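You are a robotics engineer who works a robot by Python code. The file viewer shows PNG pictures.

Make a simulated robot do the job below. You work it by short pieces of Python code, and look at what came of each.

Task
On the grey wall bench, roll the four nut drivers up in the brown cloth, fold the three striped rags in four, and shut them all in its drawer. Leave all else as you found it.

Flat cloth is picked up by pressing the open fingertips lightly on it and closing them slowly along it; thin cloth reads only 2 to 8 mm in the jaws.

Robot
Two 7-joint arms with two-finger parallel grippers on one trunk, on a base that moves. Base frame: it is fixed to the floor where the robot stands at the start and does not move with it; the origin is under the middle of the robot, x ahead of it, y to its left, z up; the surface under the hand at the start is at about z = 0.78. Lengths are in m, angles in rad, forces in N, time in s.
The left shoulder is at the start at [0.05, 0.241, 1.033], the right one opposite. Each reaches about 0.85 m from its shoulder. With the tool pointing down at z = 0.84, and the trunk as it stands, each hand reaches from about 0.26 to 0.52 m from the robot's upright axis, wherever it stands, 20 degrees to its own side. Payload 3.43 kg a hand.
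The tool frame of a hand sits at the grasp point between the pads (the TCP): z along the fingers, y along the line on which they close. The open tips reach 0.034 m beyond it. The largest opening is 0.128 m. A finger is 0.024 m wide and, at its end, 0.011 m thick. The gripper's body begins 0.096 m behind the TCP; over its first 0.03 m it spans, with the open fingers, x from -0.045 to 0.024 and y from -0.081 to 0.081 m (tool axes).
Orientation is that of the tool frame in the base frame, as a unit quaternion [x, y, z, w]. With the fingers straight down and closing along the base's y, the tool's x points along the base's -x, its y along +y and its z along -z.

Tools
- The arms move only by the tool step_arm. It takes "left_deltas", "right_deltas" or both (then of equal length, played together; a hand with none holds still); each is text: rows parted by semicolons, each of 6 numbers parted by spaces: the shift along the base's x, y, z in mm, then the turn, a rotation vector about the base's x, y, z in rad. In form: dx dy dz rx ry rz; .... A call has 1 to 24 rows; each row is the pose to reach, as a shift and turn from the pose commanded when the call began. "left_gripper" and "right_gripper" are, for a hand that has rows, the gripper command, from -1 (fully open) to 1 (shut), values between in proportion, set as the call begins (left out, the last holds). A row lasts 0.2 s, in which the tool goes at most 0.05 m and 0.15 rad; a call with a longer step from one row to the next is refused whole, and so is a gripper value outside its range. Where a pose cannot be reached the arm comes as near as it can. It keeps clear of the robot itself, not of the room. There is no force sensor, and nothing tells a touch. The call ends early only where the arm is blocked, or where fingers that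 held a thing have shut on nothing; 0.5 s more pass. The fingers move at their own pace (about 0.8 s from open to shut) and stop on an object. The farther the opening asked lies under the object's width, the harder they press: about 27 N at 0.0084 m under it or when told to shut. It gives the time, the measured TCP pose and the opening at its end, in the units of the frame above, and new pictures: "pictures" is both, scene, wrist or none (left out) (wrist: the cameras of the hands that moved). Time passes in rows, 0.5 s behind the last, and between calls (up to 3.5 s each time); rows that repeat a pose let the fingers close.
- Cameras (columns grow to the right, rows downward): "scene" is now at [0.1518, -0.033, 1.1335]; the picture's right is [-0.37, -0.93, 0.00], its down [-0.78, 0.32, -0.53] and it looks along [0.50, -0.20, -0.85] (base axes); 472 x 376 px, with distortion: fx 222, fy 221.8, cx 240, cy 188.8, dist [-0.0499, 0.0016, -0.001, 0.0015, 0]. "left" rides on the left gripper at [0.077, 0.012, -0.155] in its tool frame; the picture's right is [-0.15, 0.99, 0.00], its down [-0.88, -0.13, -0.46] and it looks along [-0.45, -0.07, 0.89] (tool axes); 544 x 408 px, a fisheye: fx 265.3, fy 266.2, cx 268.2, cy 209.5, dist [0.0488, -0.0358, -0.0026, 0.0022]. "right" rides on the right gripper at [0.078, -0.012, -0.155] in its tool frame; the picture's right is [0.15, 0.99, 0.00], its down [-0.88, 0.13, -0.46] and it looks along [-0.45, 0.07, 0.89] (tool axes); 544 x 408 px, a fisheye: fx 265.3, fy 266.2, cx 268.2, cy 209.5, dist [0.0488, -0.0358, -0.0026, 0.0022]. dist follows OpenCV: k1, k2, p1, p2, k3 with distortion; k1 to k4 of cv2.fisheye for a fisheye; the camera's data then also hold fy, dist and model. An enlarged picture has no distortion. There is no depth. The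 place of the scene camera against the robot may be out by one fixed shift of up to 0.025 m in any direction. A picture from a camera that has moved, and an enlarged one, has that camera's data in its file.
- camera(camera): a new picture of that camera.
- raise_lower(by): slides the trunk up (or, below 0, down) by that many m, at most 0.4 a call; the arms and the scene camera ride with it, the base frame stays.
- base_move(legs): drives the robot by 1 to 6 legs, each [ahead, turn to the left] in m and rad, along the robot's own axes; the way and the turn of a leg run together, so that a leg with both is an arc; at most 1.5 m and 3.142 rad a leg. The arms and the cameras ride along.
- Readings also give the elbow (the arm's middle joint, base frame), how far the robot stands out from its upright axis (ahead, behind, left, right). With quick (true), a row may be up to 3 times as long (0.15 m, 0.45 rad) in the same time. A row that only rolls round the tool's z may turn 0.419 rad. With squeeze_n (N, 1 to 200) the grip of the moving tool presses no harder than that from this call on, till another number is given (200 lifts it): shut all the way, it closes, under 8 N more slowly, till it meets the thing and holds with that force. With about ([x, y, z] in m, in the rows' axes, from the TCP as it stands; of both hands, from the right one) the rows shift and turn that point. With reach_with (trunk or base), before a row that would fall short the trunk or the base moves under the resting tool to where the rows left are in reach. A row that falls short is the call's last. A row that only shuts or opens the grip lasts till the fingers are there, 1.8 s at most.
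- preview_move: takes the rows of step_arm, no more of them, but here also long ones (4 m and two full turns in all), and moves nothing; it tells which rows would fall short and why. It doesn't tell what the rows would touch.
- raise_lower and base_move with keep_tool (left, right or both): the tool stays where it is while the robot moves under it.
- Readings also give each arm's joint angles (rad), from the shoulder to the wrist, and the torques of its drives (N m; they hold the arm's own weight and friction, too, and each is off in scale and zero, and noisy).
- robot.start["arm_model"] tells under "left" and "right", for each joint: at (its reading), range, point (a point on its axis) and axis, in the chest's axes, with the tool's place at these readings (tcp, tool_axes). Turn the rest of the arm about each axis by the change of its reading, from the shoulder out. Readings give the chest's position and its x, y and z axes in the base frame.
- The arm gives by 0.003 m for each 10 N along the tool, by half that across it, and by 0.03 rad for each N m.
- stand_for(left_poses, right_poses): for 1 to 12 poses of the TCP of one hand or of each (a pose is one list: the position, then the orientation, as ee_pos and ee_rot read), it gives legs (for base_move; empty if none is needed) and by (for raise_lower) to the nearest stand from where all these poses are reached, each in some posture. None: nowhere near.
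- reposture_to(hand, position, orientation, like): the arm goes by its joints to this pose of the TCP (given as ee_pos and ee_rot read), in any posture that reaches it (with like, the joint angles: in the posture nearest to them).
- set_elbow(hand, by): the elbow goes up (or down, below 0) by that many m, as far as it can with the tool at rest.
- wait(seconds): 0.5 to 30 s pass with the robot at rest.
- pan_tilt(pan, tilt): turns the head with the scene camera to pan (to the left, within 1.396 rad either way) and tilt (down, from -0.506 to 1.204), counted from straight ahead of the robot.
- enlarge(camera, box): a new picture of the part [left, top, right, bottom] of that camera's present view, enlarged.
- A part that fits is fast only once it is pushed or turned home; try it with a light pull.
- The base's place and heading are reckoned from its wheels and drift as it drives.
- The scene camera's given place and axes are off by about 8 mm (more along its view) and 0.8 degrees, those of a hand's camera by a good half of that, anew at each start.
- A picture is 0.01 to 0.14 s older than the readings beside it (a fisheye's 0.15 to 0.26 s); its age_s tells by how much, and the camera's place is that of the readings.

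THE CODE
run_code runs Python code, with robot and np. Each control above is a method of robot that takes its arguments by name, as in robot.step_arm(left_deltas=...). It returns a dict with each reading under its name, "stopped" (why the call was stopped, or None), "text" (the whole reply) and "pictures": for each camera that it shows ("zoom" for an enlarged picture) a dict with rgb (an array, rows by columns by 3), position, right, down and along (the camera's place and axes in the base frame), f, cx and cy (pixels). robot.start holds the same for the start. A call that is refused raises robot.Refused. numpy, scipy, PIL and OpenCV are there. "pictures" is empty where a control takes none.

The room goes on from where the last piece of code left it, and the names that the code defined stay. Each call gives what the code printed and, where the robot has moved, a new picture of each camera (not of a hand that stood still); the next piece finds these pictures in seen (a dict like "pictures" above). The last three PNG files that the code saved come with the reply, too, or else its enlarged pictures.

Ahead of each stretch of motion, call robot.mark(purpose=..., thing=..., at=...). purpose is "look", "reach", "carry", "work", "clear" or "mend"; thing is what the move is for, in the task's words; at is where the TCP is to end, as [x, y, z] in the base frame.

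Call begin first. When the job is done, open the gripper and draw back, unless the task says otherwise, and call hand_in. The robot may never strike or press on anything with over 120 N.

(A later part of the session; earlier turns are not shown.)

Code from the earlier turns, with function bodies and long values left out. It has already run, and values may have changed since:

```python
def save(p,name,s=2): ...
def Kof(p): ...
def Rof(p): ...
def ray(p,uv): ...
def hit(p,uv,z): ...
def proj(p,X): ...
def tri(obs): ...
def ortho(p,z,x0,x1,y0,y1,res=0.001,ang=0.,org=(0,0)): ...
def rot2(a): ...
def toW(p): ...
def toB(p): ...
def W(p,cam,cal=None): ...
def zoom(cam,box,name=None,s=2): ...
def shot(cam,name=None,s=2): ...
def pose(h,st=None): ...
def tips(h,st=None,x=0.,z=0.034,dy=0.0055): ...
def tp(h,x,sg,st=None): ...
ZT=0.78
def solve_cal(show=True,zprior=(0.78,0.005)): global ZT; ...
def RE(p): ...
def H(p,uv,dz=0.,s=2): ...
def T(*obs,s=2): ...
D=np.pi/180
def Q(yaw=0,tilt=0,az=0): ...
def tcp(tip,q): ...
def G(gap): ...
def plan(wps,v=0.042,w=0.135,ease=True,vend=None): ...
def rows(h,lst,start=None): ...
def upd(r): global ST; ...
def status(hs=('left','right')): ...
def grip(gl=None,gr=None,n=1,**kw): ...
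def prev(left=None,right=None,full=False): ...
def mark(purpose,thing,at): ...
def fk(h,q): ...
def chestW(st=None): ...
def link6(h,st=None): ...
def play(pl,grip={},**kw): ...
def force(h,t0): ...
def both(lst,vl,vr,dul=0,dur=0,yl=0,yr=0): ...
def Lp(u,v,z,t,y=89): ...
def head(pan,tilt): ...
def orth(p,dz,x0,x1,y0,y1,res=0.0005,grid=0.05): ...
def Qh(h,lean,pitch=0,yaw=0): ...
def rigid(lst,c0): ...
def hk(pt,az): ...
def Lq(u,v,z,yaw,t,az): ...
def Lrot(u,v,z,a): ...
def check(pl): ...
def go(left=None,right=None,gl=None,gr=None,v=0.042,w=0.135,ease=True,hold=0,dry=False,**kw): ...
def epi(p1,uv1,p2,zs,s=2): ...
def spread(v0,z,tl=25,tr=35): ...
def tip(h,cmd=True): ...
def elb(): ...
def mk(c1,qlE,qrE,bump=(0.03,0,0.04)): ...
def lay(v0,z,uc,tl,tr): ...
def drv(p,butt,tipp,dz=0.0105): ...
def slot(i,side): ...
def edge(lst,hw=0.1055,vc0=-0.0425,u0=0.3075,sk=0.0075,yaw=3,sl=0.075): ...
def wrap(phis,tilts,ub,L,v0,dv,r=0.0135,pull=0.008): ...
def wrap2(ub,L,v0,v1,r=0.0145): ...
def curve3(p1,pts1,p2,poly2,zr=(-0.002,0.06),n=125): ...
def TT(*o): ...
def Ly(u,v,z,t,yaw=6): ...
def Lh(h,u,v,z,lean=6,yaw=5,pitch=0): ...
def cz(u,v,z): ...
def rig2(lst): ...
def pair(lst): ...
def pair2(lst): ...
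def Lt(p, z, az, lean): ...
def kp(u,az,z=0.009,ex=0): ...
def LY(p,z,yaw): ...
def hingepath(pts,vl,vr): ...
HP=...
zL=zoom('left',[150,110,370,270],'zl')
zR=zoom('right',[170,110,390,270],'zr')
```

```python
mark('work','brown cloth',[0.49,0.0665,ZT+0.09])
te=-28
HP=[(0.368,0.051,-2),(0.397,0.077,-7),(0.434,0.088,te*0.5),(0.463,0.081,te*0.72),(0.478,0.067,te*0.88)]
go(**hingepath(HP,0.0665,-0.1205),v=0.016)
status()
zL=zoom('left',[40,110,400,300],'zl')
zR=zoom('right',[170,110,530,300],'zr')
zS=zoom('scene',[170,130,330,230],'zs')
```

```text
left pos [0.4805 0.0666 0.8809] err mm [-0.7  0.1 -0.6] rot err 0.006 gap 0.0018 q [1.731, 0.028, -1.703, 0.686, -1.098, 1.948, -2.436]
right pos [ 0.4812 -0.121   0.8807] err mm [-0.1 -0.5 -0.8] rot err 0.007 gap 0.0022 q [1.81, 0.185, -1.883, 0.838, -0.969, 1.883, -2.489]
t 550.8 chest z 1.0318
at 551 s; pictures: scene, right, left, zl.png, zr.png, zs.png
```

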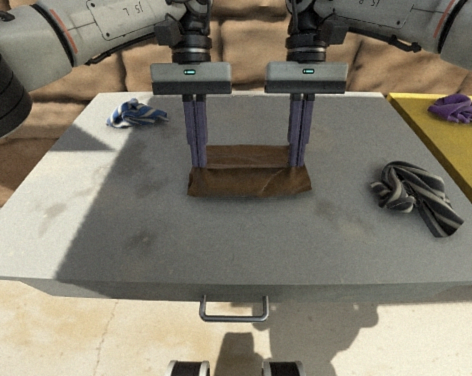

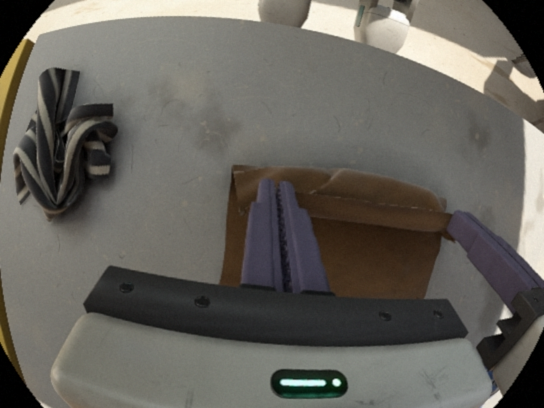

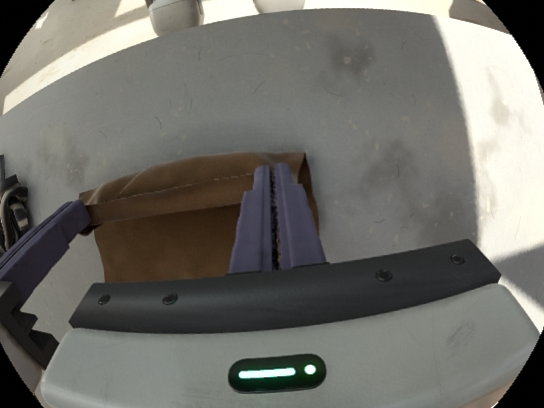

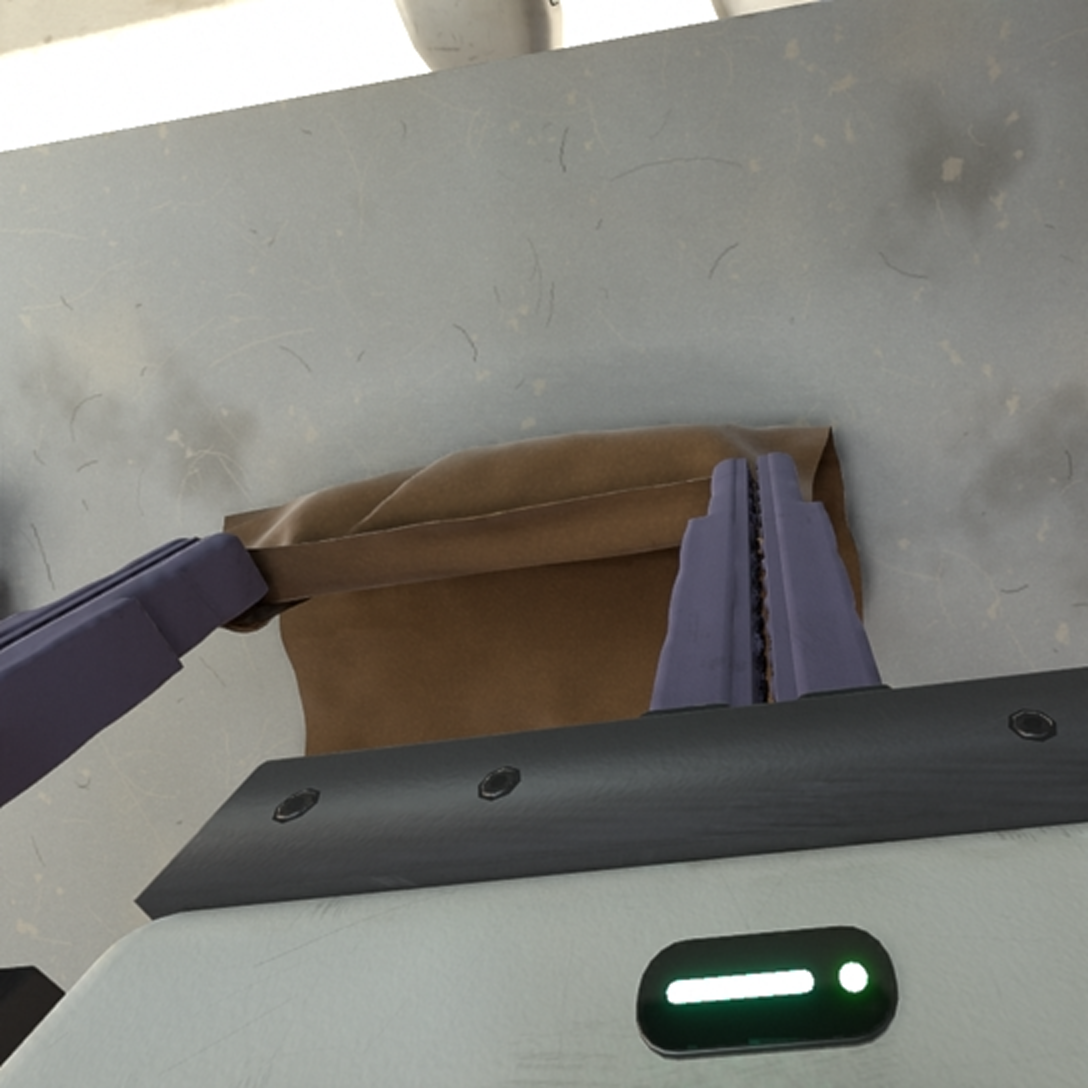

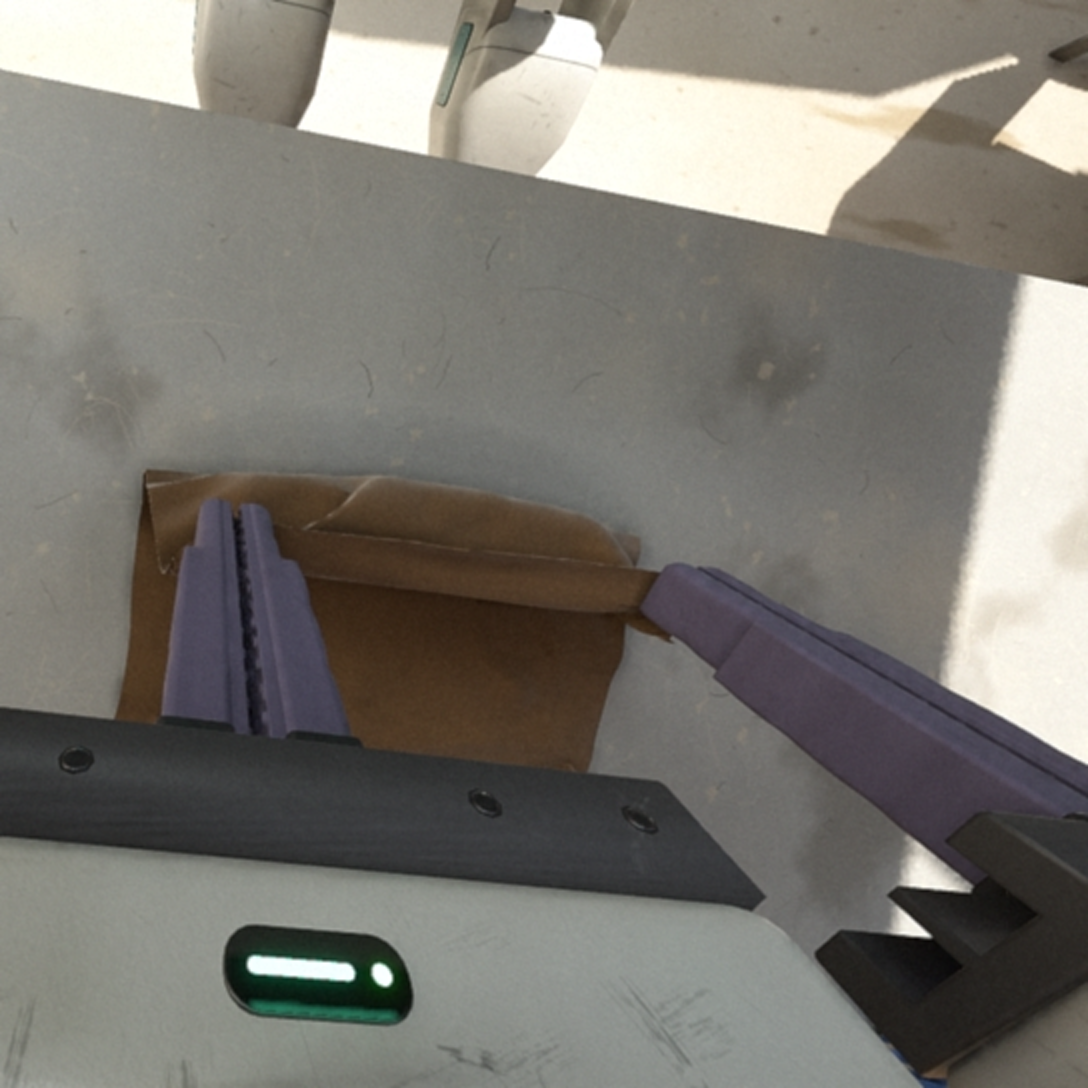

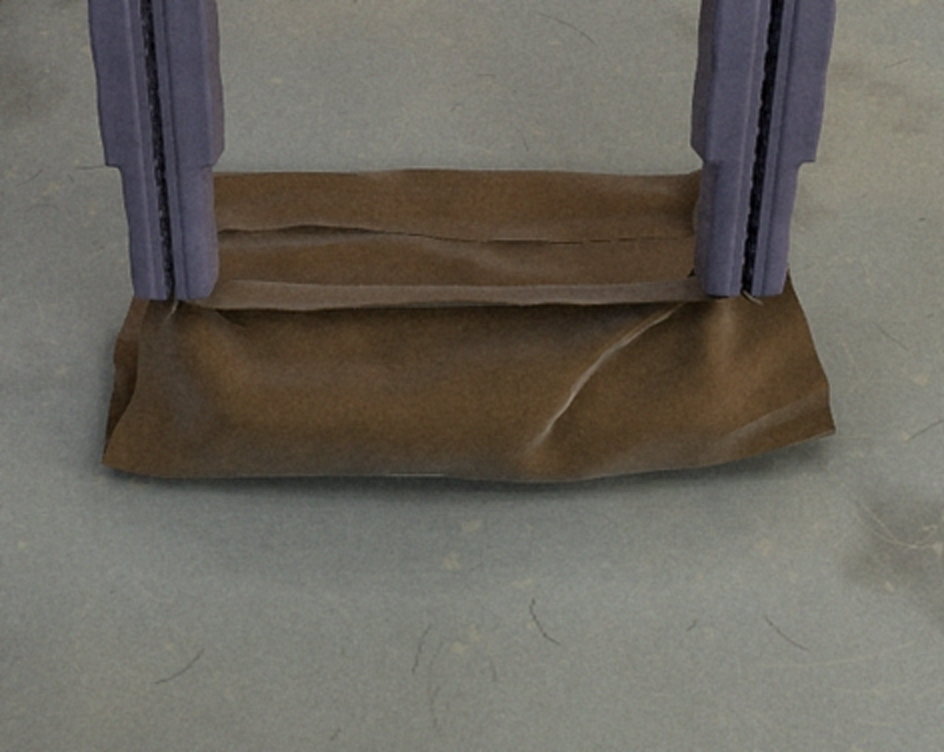

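```python
for uv in [(105,465),(250,478),(400,474),(540,482),(700,462),(834,432)]: print(uv,H(zS,uv,0.004).ravel()[:2].round(4),H(zS,uv,0.012).ravel()[:2].round(4))
print('left fold corner',TT((zS,(105,465)),(zL,(831,428)),(zR,(639,537))),'right',TT((zS,(834,432)),(zL,(225,516)),(zR,(147,470))))
print('crease low',TT((zS,(538,447)),(zL,(447,456)),(zR,(378,478))))
for uv in [(700,424),(600,430),(500,444)]: print('L sil',H(zL,uv,0.032).ravel()[:2].round(4))
for uv in [(300,476),(400,479),(500,496),(580,514)]: print('R sil',H(zR,uv,0.032).ravel()[:2].round(4))
print(zL['position'],zR['position'])
```

```text
(105, 465) [0.4447 0.1002] [0.4381 0.0977]
(250, 478) [0.4384 0.047 ] [0.4321 0.0457]
(400, 474) [ 0.4401 -0.007 ] [ 0.4337 -0.0071]
(540, 482) [ 0.4362 -0.0572] [ 0.4299 -0.0563]
(700, 462) [ 0.4453 -0.1159] [ 0.4388 -0.1136]
(834, 432) [ 0.4594 -0.1674] [ 0.4526 -0.1641]
left fold corner (array([0.4414, 0.0993, 0.0086]), array([0.6, 0.7, 0.7])) right (array([ 0.4437, -0.1598,  0.0229]), array([0.4, 0.5, 0.4]))
crease low (array([ 0.433 , -0.0542,  0.0302]), array([1.8, 1.8, 1.9]))
L sil [0.4365 0.0472]
L sil [0.4331 0.0079]
L sil [ 0.4326 -0.0327]
R sil [ 0.4379 -0.0894]
R sil [ 0.4327 -0.0424]
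R sil [0.4338 0.0069]
R sil [0.4367 0.0478]
[0.479  0.0728 1.0492] [ 0.4721 -0.1402  1.0578]
at 551 s; pictures: none, as the robot has not moved
```

```python
go(**hingepath([(0.483,0.058,-27),(0.4865,0.0495,-28)],0.0665,-0.1205),v=0.008)
mark('clear','brown cloth',[0.51,0.07,ZT+0.11])
grip(gl=0.022,gr=0.022)
go(left=[Lq(0.486,0.069,0.068,0,-22,0),Lq(0.505,0.078,0.09,0,-8,0)],right=[Lq(0.486,-0.123,0.068,0,-22,0),Lq(0.505,-0.13,0.09,0,-8,0)],v=[0.012,0.02])
status()
zL=zoom('left',[60,70,400,280],'zl')
zR=zoom('right',[170,70,510,280],'zr')
zS=zoom('scene',[170,130,330,230],'zs')
```

```text
left pos [0.5103 0.0786 0.9024] err mm [0.6 0.6 0.2] rot err 0.002 gap 0.022 q [1.976, 0.136, -2.005, 0.979, -0.937, 1.609, -2.407]
right pos [ 0.5101 -0.1303  0.9015] err mm [ 0.3 -0.3 -0.7] rot err 0.003 gap 0.0223 q [1.934, 0.309, -1.892, 1.089, -1.077, 1.658, -2.417]
t 554.4 chest z 1.031
at 554 s; pictures: scene, right, left, zl.png, zr.png, zs.png
```

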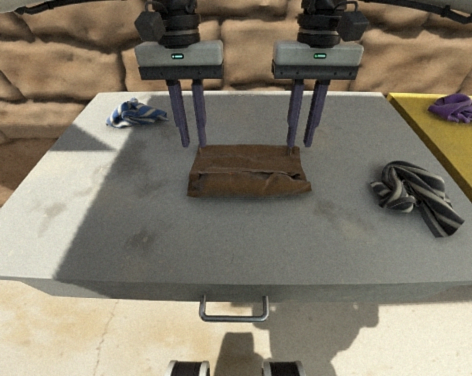

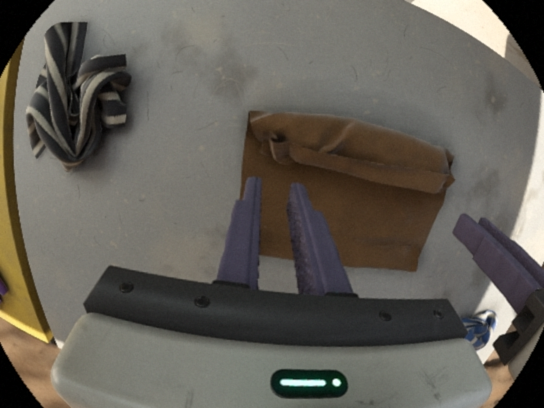

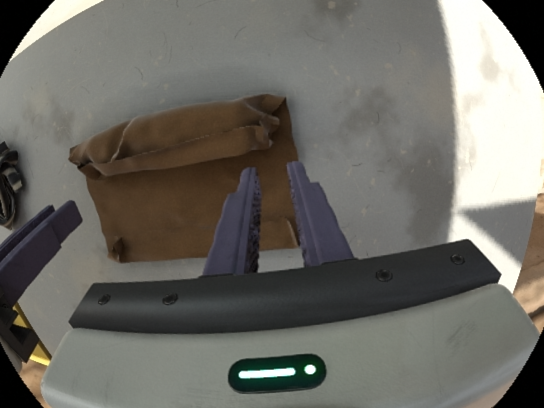

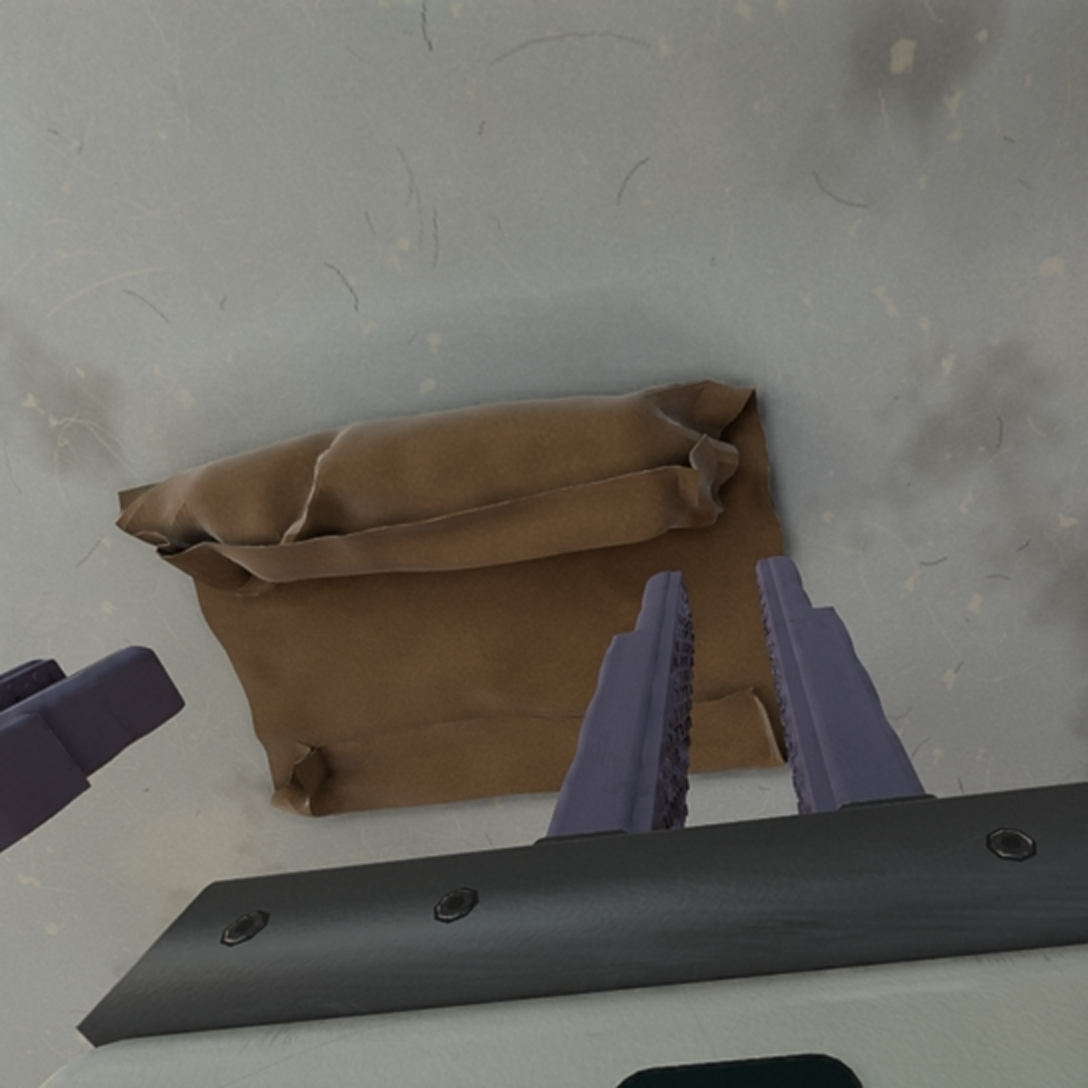

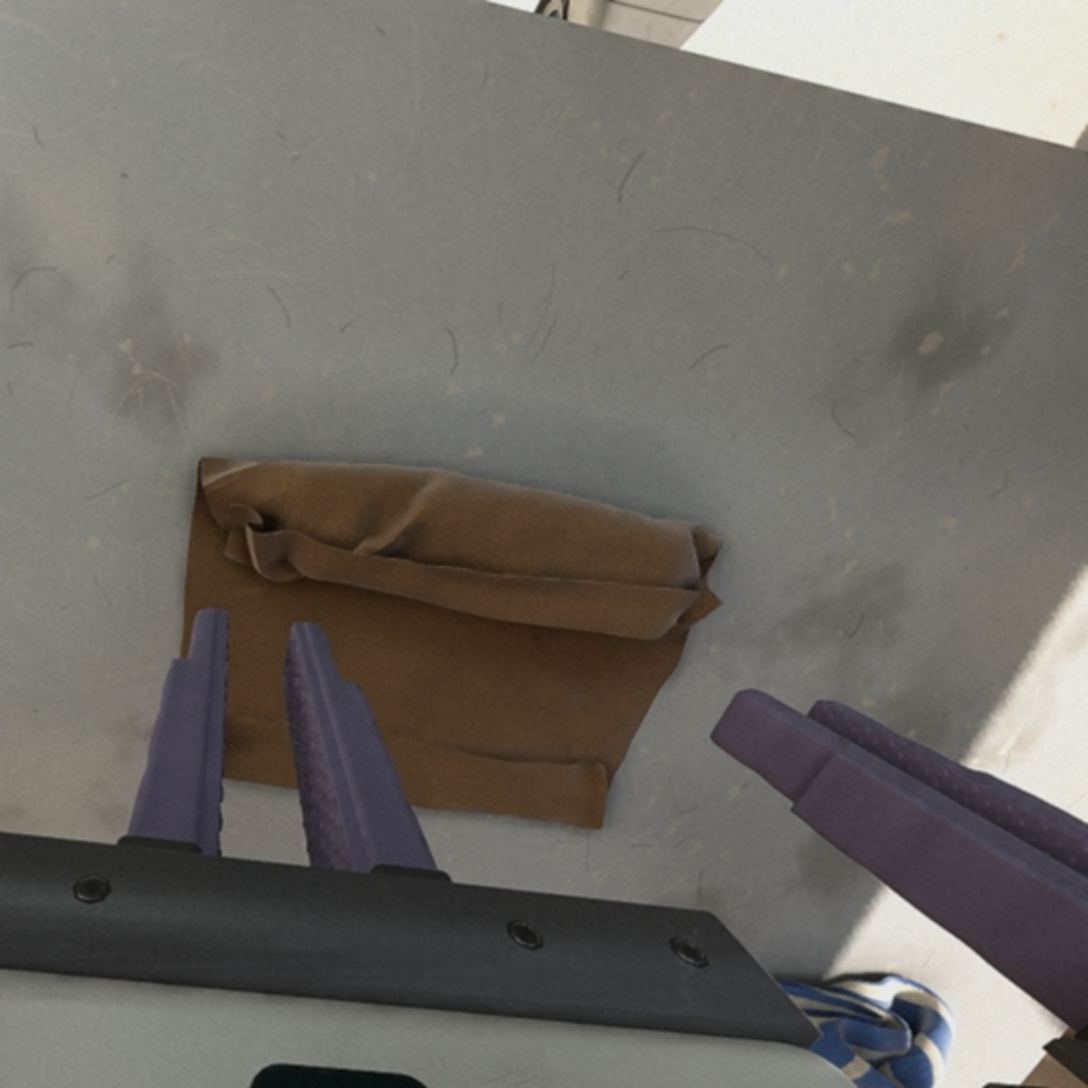

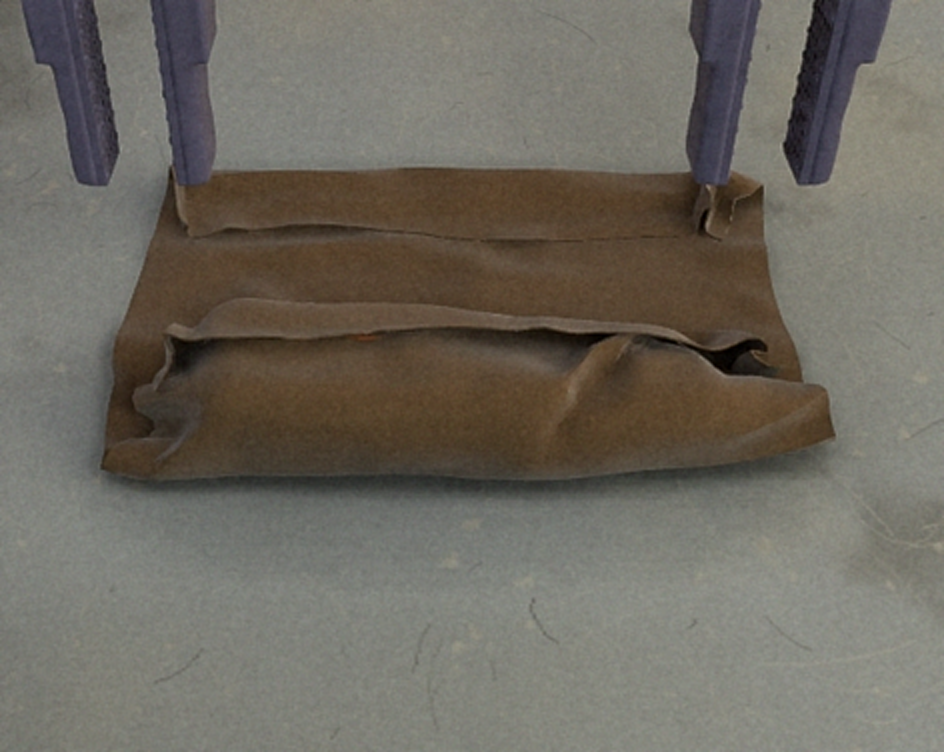

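```python
z1=zoom('scene',[180,155,255,205],'z1')
z2=zoom('left',[215,100,305,170],'z2')
z3=zoom('right',[235,110,325,180],'z3')
hemR=[(240,530),(290,531),(330,549),(400,560),(470,572),(550,578),(620,584),(697,590)]
print('free edge');curve3(zL,[(690,468),(650,471),(600,480),(550,493),(500,506),(450,517),(400,524),(350,533),(300,541),(250,546),(210,545)],zS,[(165,333),(185,339),(240,337),(300,339),(370,334),(430,327),(500,330),(560,330),(620,333),(670,340),(710,351),(745,340)],zr=(0.0,0.07))
print('hinge');curve3(zL,[(690,528),(650,539),(600,547),(550,555),(500,564),(450,570),(400,572),(350,574),(300,580)],zR,[(300,576),(350,585),(400,597),(450,610),(500,620),(550,626),(600,632),(650,639),(680,622)],zr=(0.0,0.07))
```

```text
free edge
(690, 468) [0.4667 0.0717 0.0474] px 0.2 sens 1.8 px/mm
(650, 471) [0.4657 0.0574 0.0469] px 0.6 sens 1.9 px/mm
(600, 480) [0.4662 0.039  0.0469] px 0.6 sens 1.9 px/mm
(550, 493) [0.4681 0.0195 0.0446] px 0.6 sens 1.9 px/mm
(500, 506) [0.4699 0.0003 0.0452] px 0.3 sens 2.0 px/mm
(450, 517) [ 0.471  -0.0184  0.0469] px 0.8 sens 1.9 px/mm
(400, 524) [ 0.4709 -0.0382  0.0457] px 0.2 sens 1.8 px/mm
(350, 533) [ 0.4714 -0.0585  0.0446] px 0.5 sens 1.8 px/mm
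(300, 541) [ 0.4716 -0.0792  0.0435] px 0.4 sens 1.7 px/mm
(250, 546) [ 0.4708 -0.1011  0.0406] px 0.3 sens 1.6 px/mm
(210, 545) [ 0.4683 -0.1188  0.0378] px 0.1 sens 2.0 px/mm
hinge
(690, 528) [0.4895 0.0672 0.0288] px 0.2 sens 1.0 px/mm
(650, 539) [0.4901 0.0523 0.0406] px 0.1 sens 0.6 px/mm
(600, 547) [0.4907 0.0323 0.0378] px 0.1 sens 0.3 px/mm
(550, 555) [0.4903 0.0139 0.0429] px 0.1 sens 0.1 px/mm
(500, 564) [ 0.4913 -0.007   0.0401] px 0.2 sens 0.1 px/mm
(450, 570) [ 0.4932 -0.036   0.0203] px 0.1 sens 0.2 px/mm
(400, 572) [ 0.4911 -0.0576  0.0198] px 0.1 sens 0.1 px/mm
(350, 574) [ 0.4895 -0.0822  0.0147] px 0.3 sens 0.1 px/mm
(300, 580) [ 0.4882 -0.0996  0.022 ] px 0.0 sens 0.4 px/mm
at 554 s; pictures: z1.png, z2.png, z3.png
```

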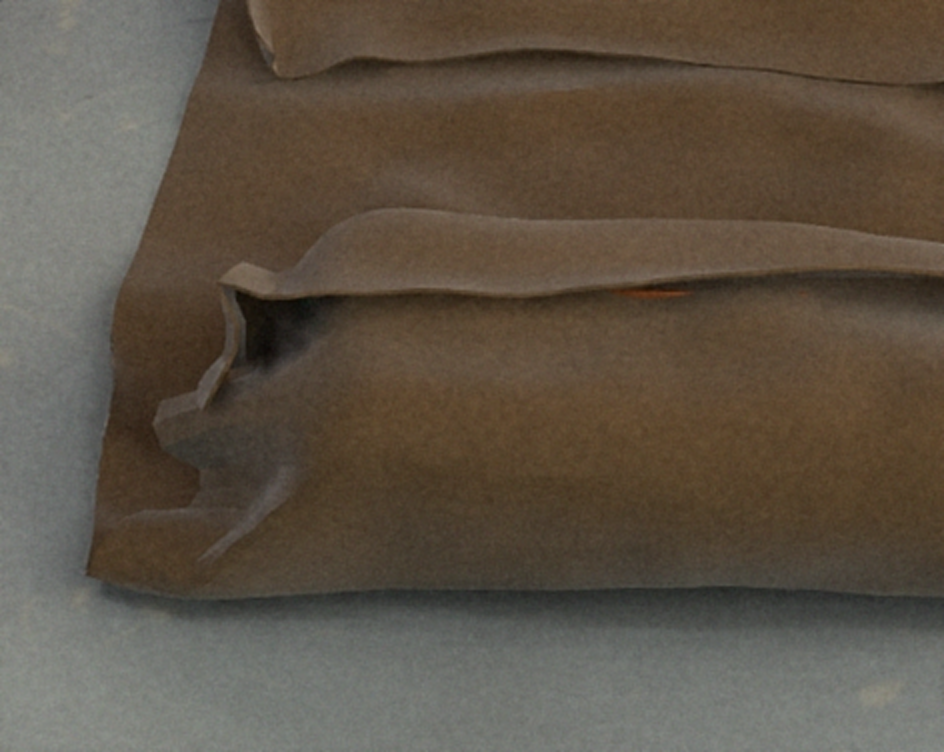

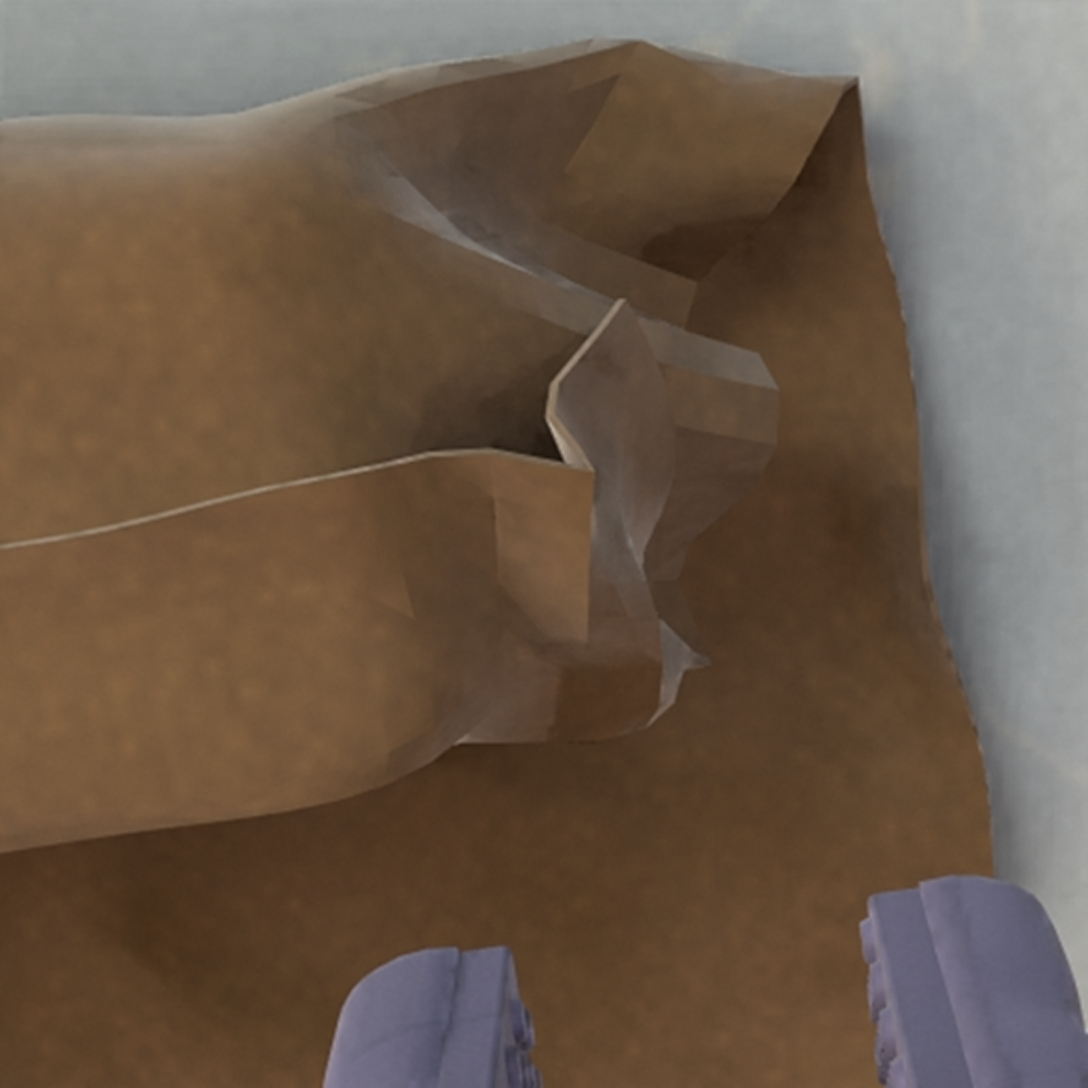

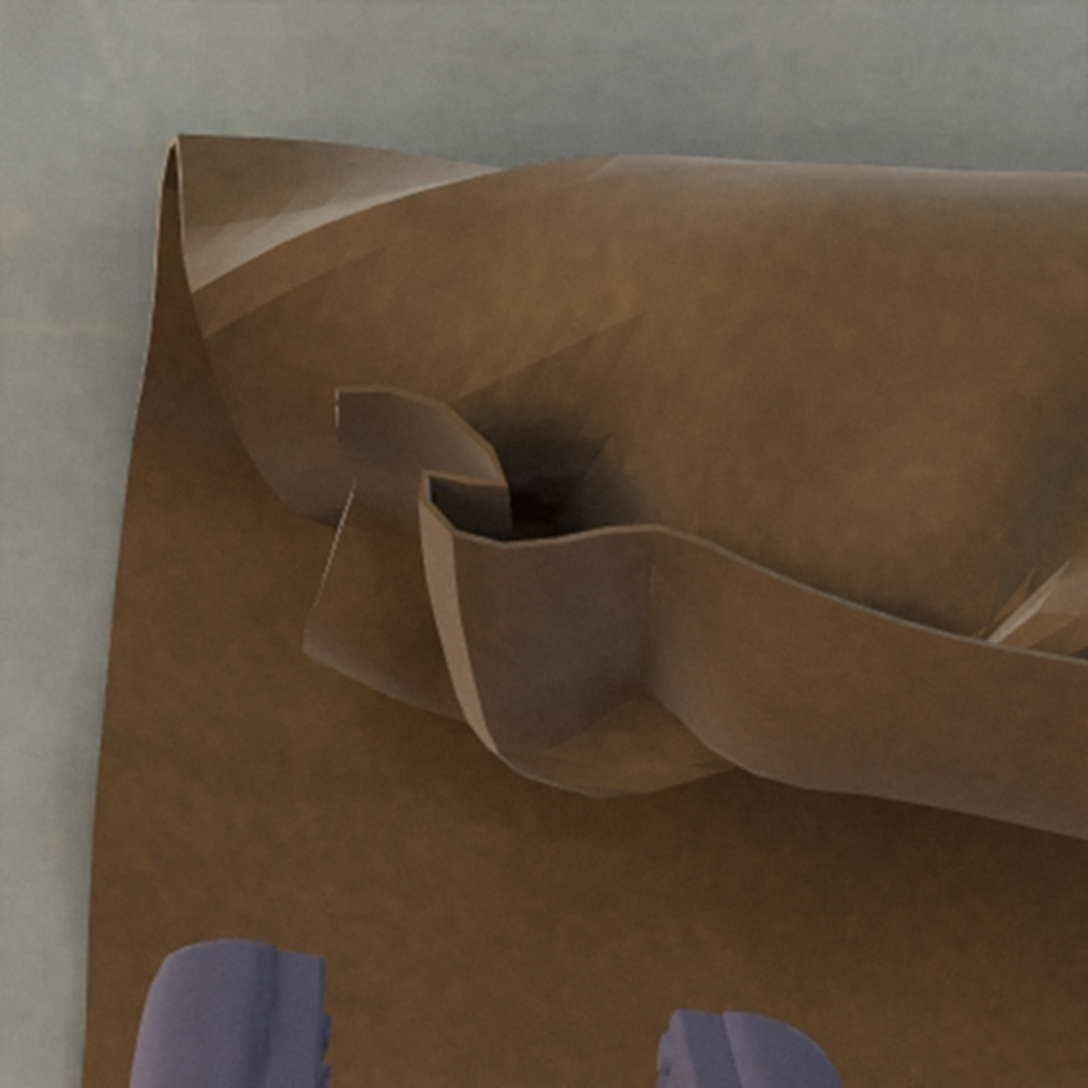

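```python
def BL(u,z,v=0.0725): return Lq(u,v,z,0,7,-90)
def BR(u,z,v=-0.092): return Lq(u,v,z,0,7,90)
mark('work','brown cloth',[0.505,0.0725,ZT+0.065])
go(left=[BL(0.462,0.075),BL(0.444,0.056),BL(0.446,0.040),BL(0.48,0.039),BL(0.497,0.036),BL(0.508,0.031)],
   right=[BR(0.462,0.072),BR(0.444,0.054),BR(0.447,0.0372),BR(0.48,0.0362),BR(0.497,0.033),BR(0.508,0.026)],gl=0.0,gr=0.062,v=[0.025,0.015,0.008,0.008,0.008,0.008])
status()
zL=zoom('left',[60,70,400,280],'zl')
zR=zoom('right',[170,70,510,280],'zr')
zS=zoom('scene',[170,130,330,230],'zs')
```

```text
left pos [0.5078 0.0773 0.8436] err mm [-0.2  0.6  0.3] rot err 0.004 gap 0.0 q [1.925, 0.314, -1.995, 1.307, -1.077, 1.286, -2.285]
right pos [ 0.5082 -0.0961  0.8388] err mm [0.2 0.1 0.5] rot err 0.003 gap 0.0623 q [1.855, 0.401, -1.89, 1.346, -1.189, 1.342, -2.274]
t 558.6 chest z 1.0316
at 559 s; pictures: scene, right, left, zl.png, zr.png, zs.png
```

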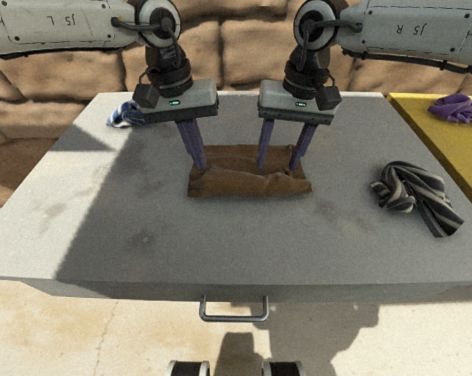

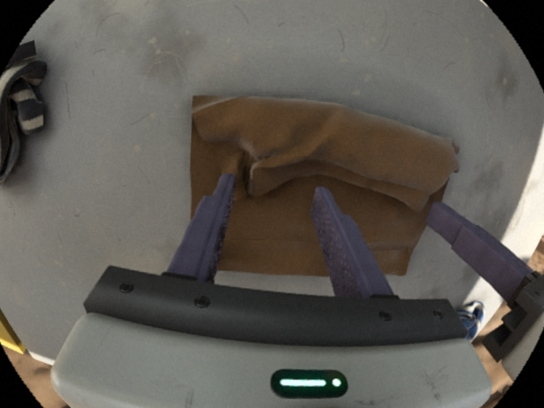

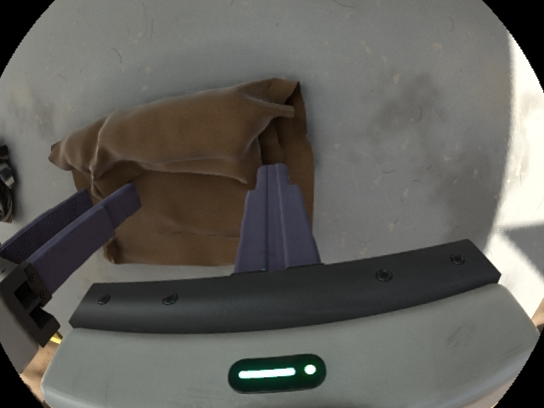

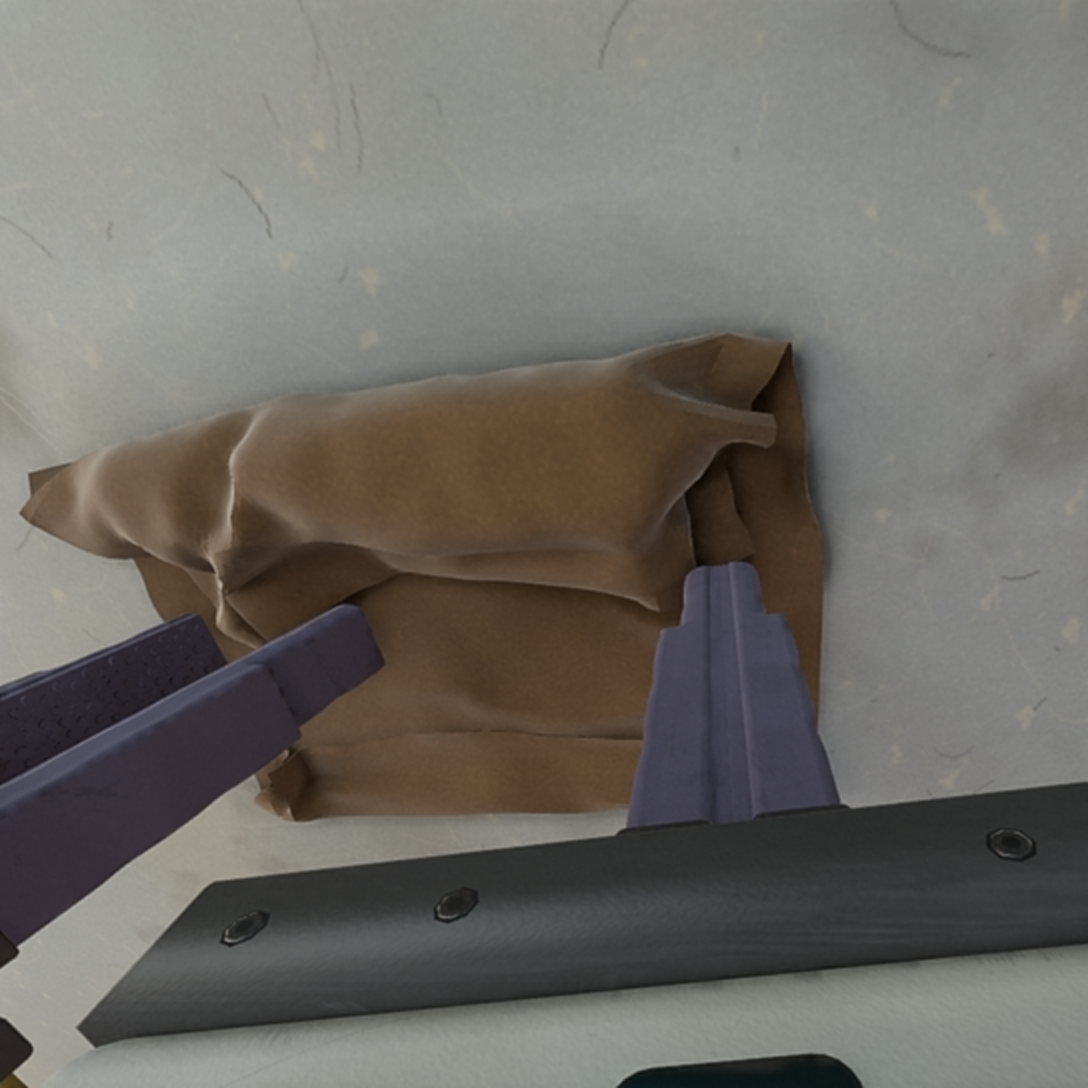

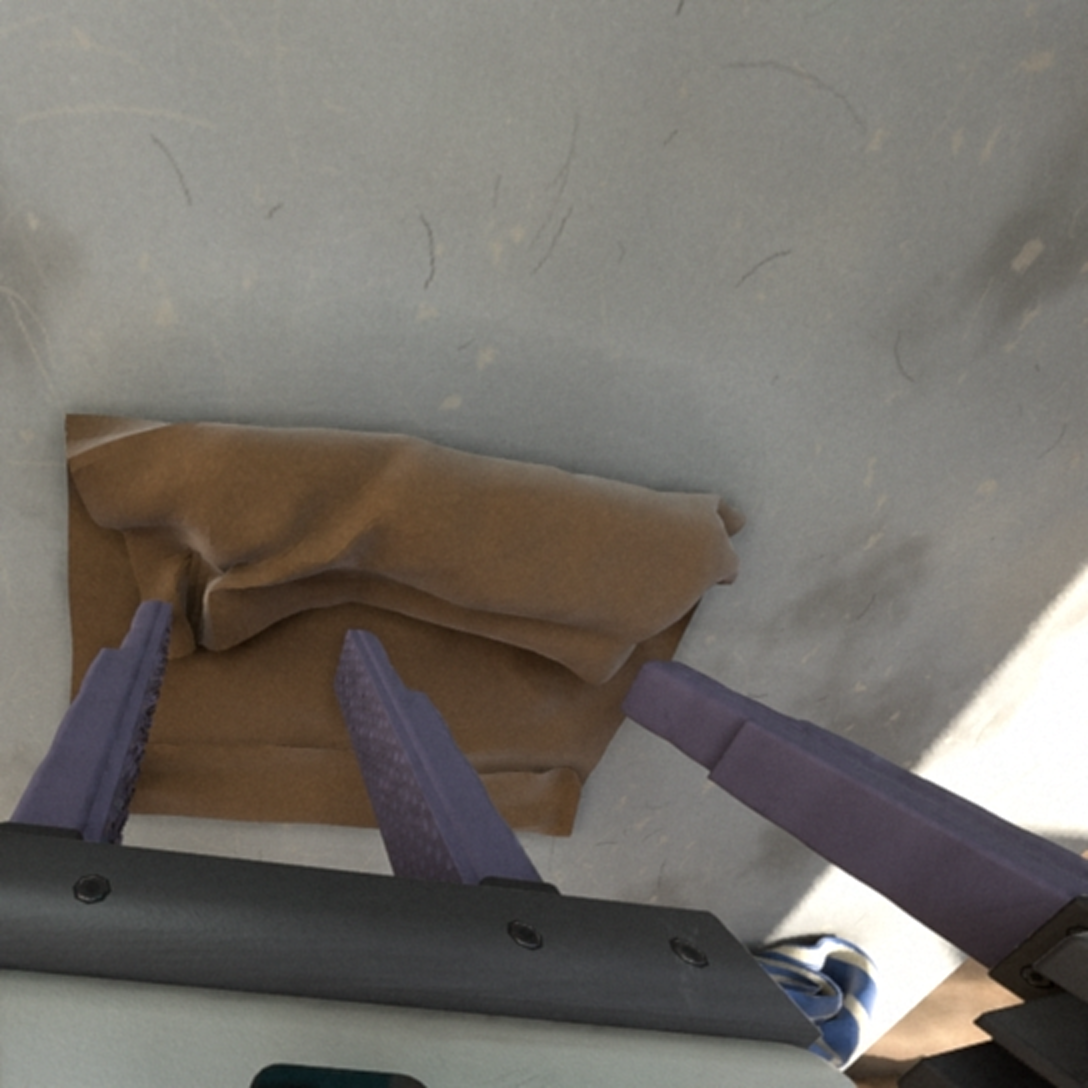

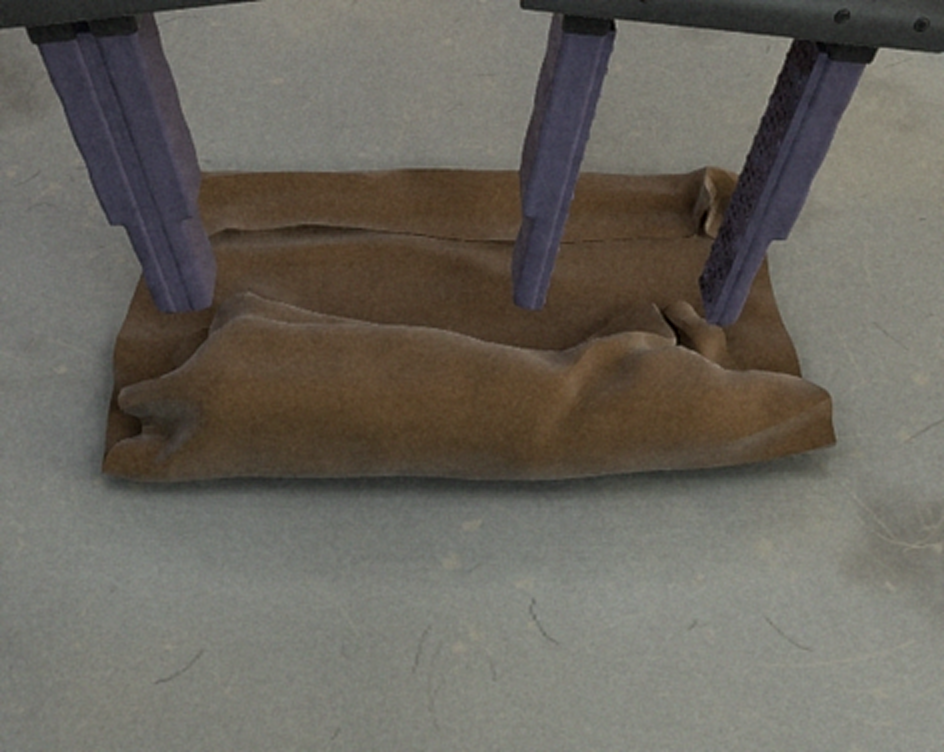

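```python
mark('reach','brown cloth',[0.585,0.088,ZT+0.07])
go(left=[Lq(0.54,0.08,0.042,0,4,-90),Lq(0.585,0.088,0.036,0,0,0)],right=[Lq(0.54,-0.113,0.042,0,4,90),Lq(0.585,-0.138,0.036,0,0,0)],gl=0.036,gr=0.04,v=0.025)
status()
zL=zoom('left',[190,130,350,290],'zl')
zR=zoom('right',[190,130,350,290],'zr')
zS=zoom('scene',[180,125,320,205],'zs')
```

```text
left pos [0.5849 0.0878 0.8479] err mm [-0.1 -0.2 -0.7] rot err 0.003 gap 0.036 q [1.806, 0.037, -2.0, 0.684, -1.096, 1.503, -2.567]
right pos [ 0.5845 -0.139   0.8483] err mm [-0.5 -1.  -0.3] rot err 0.005 gap 0.0403 q [1.796, 0.213, -1.902, 0.827, -1.213, 1.517, -2.574]
t 560.1 chest z 1.0316
at 560 s; pictures: scene, right, left, zl.png, zr.png, zs.png
```

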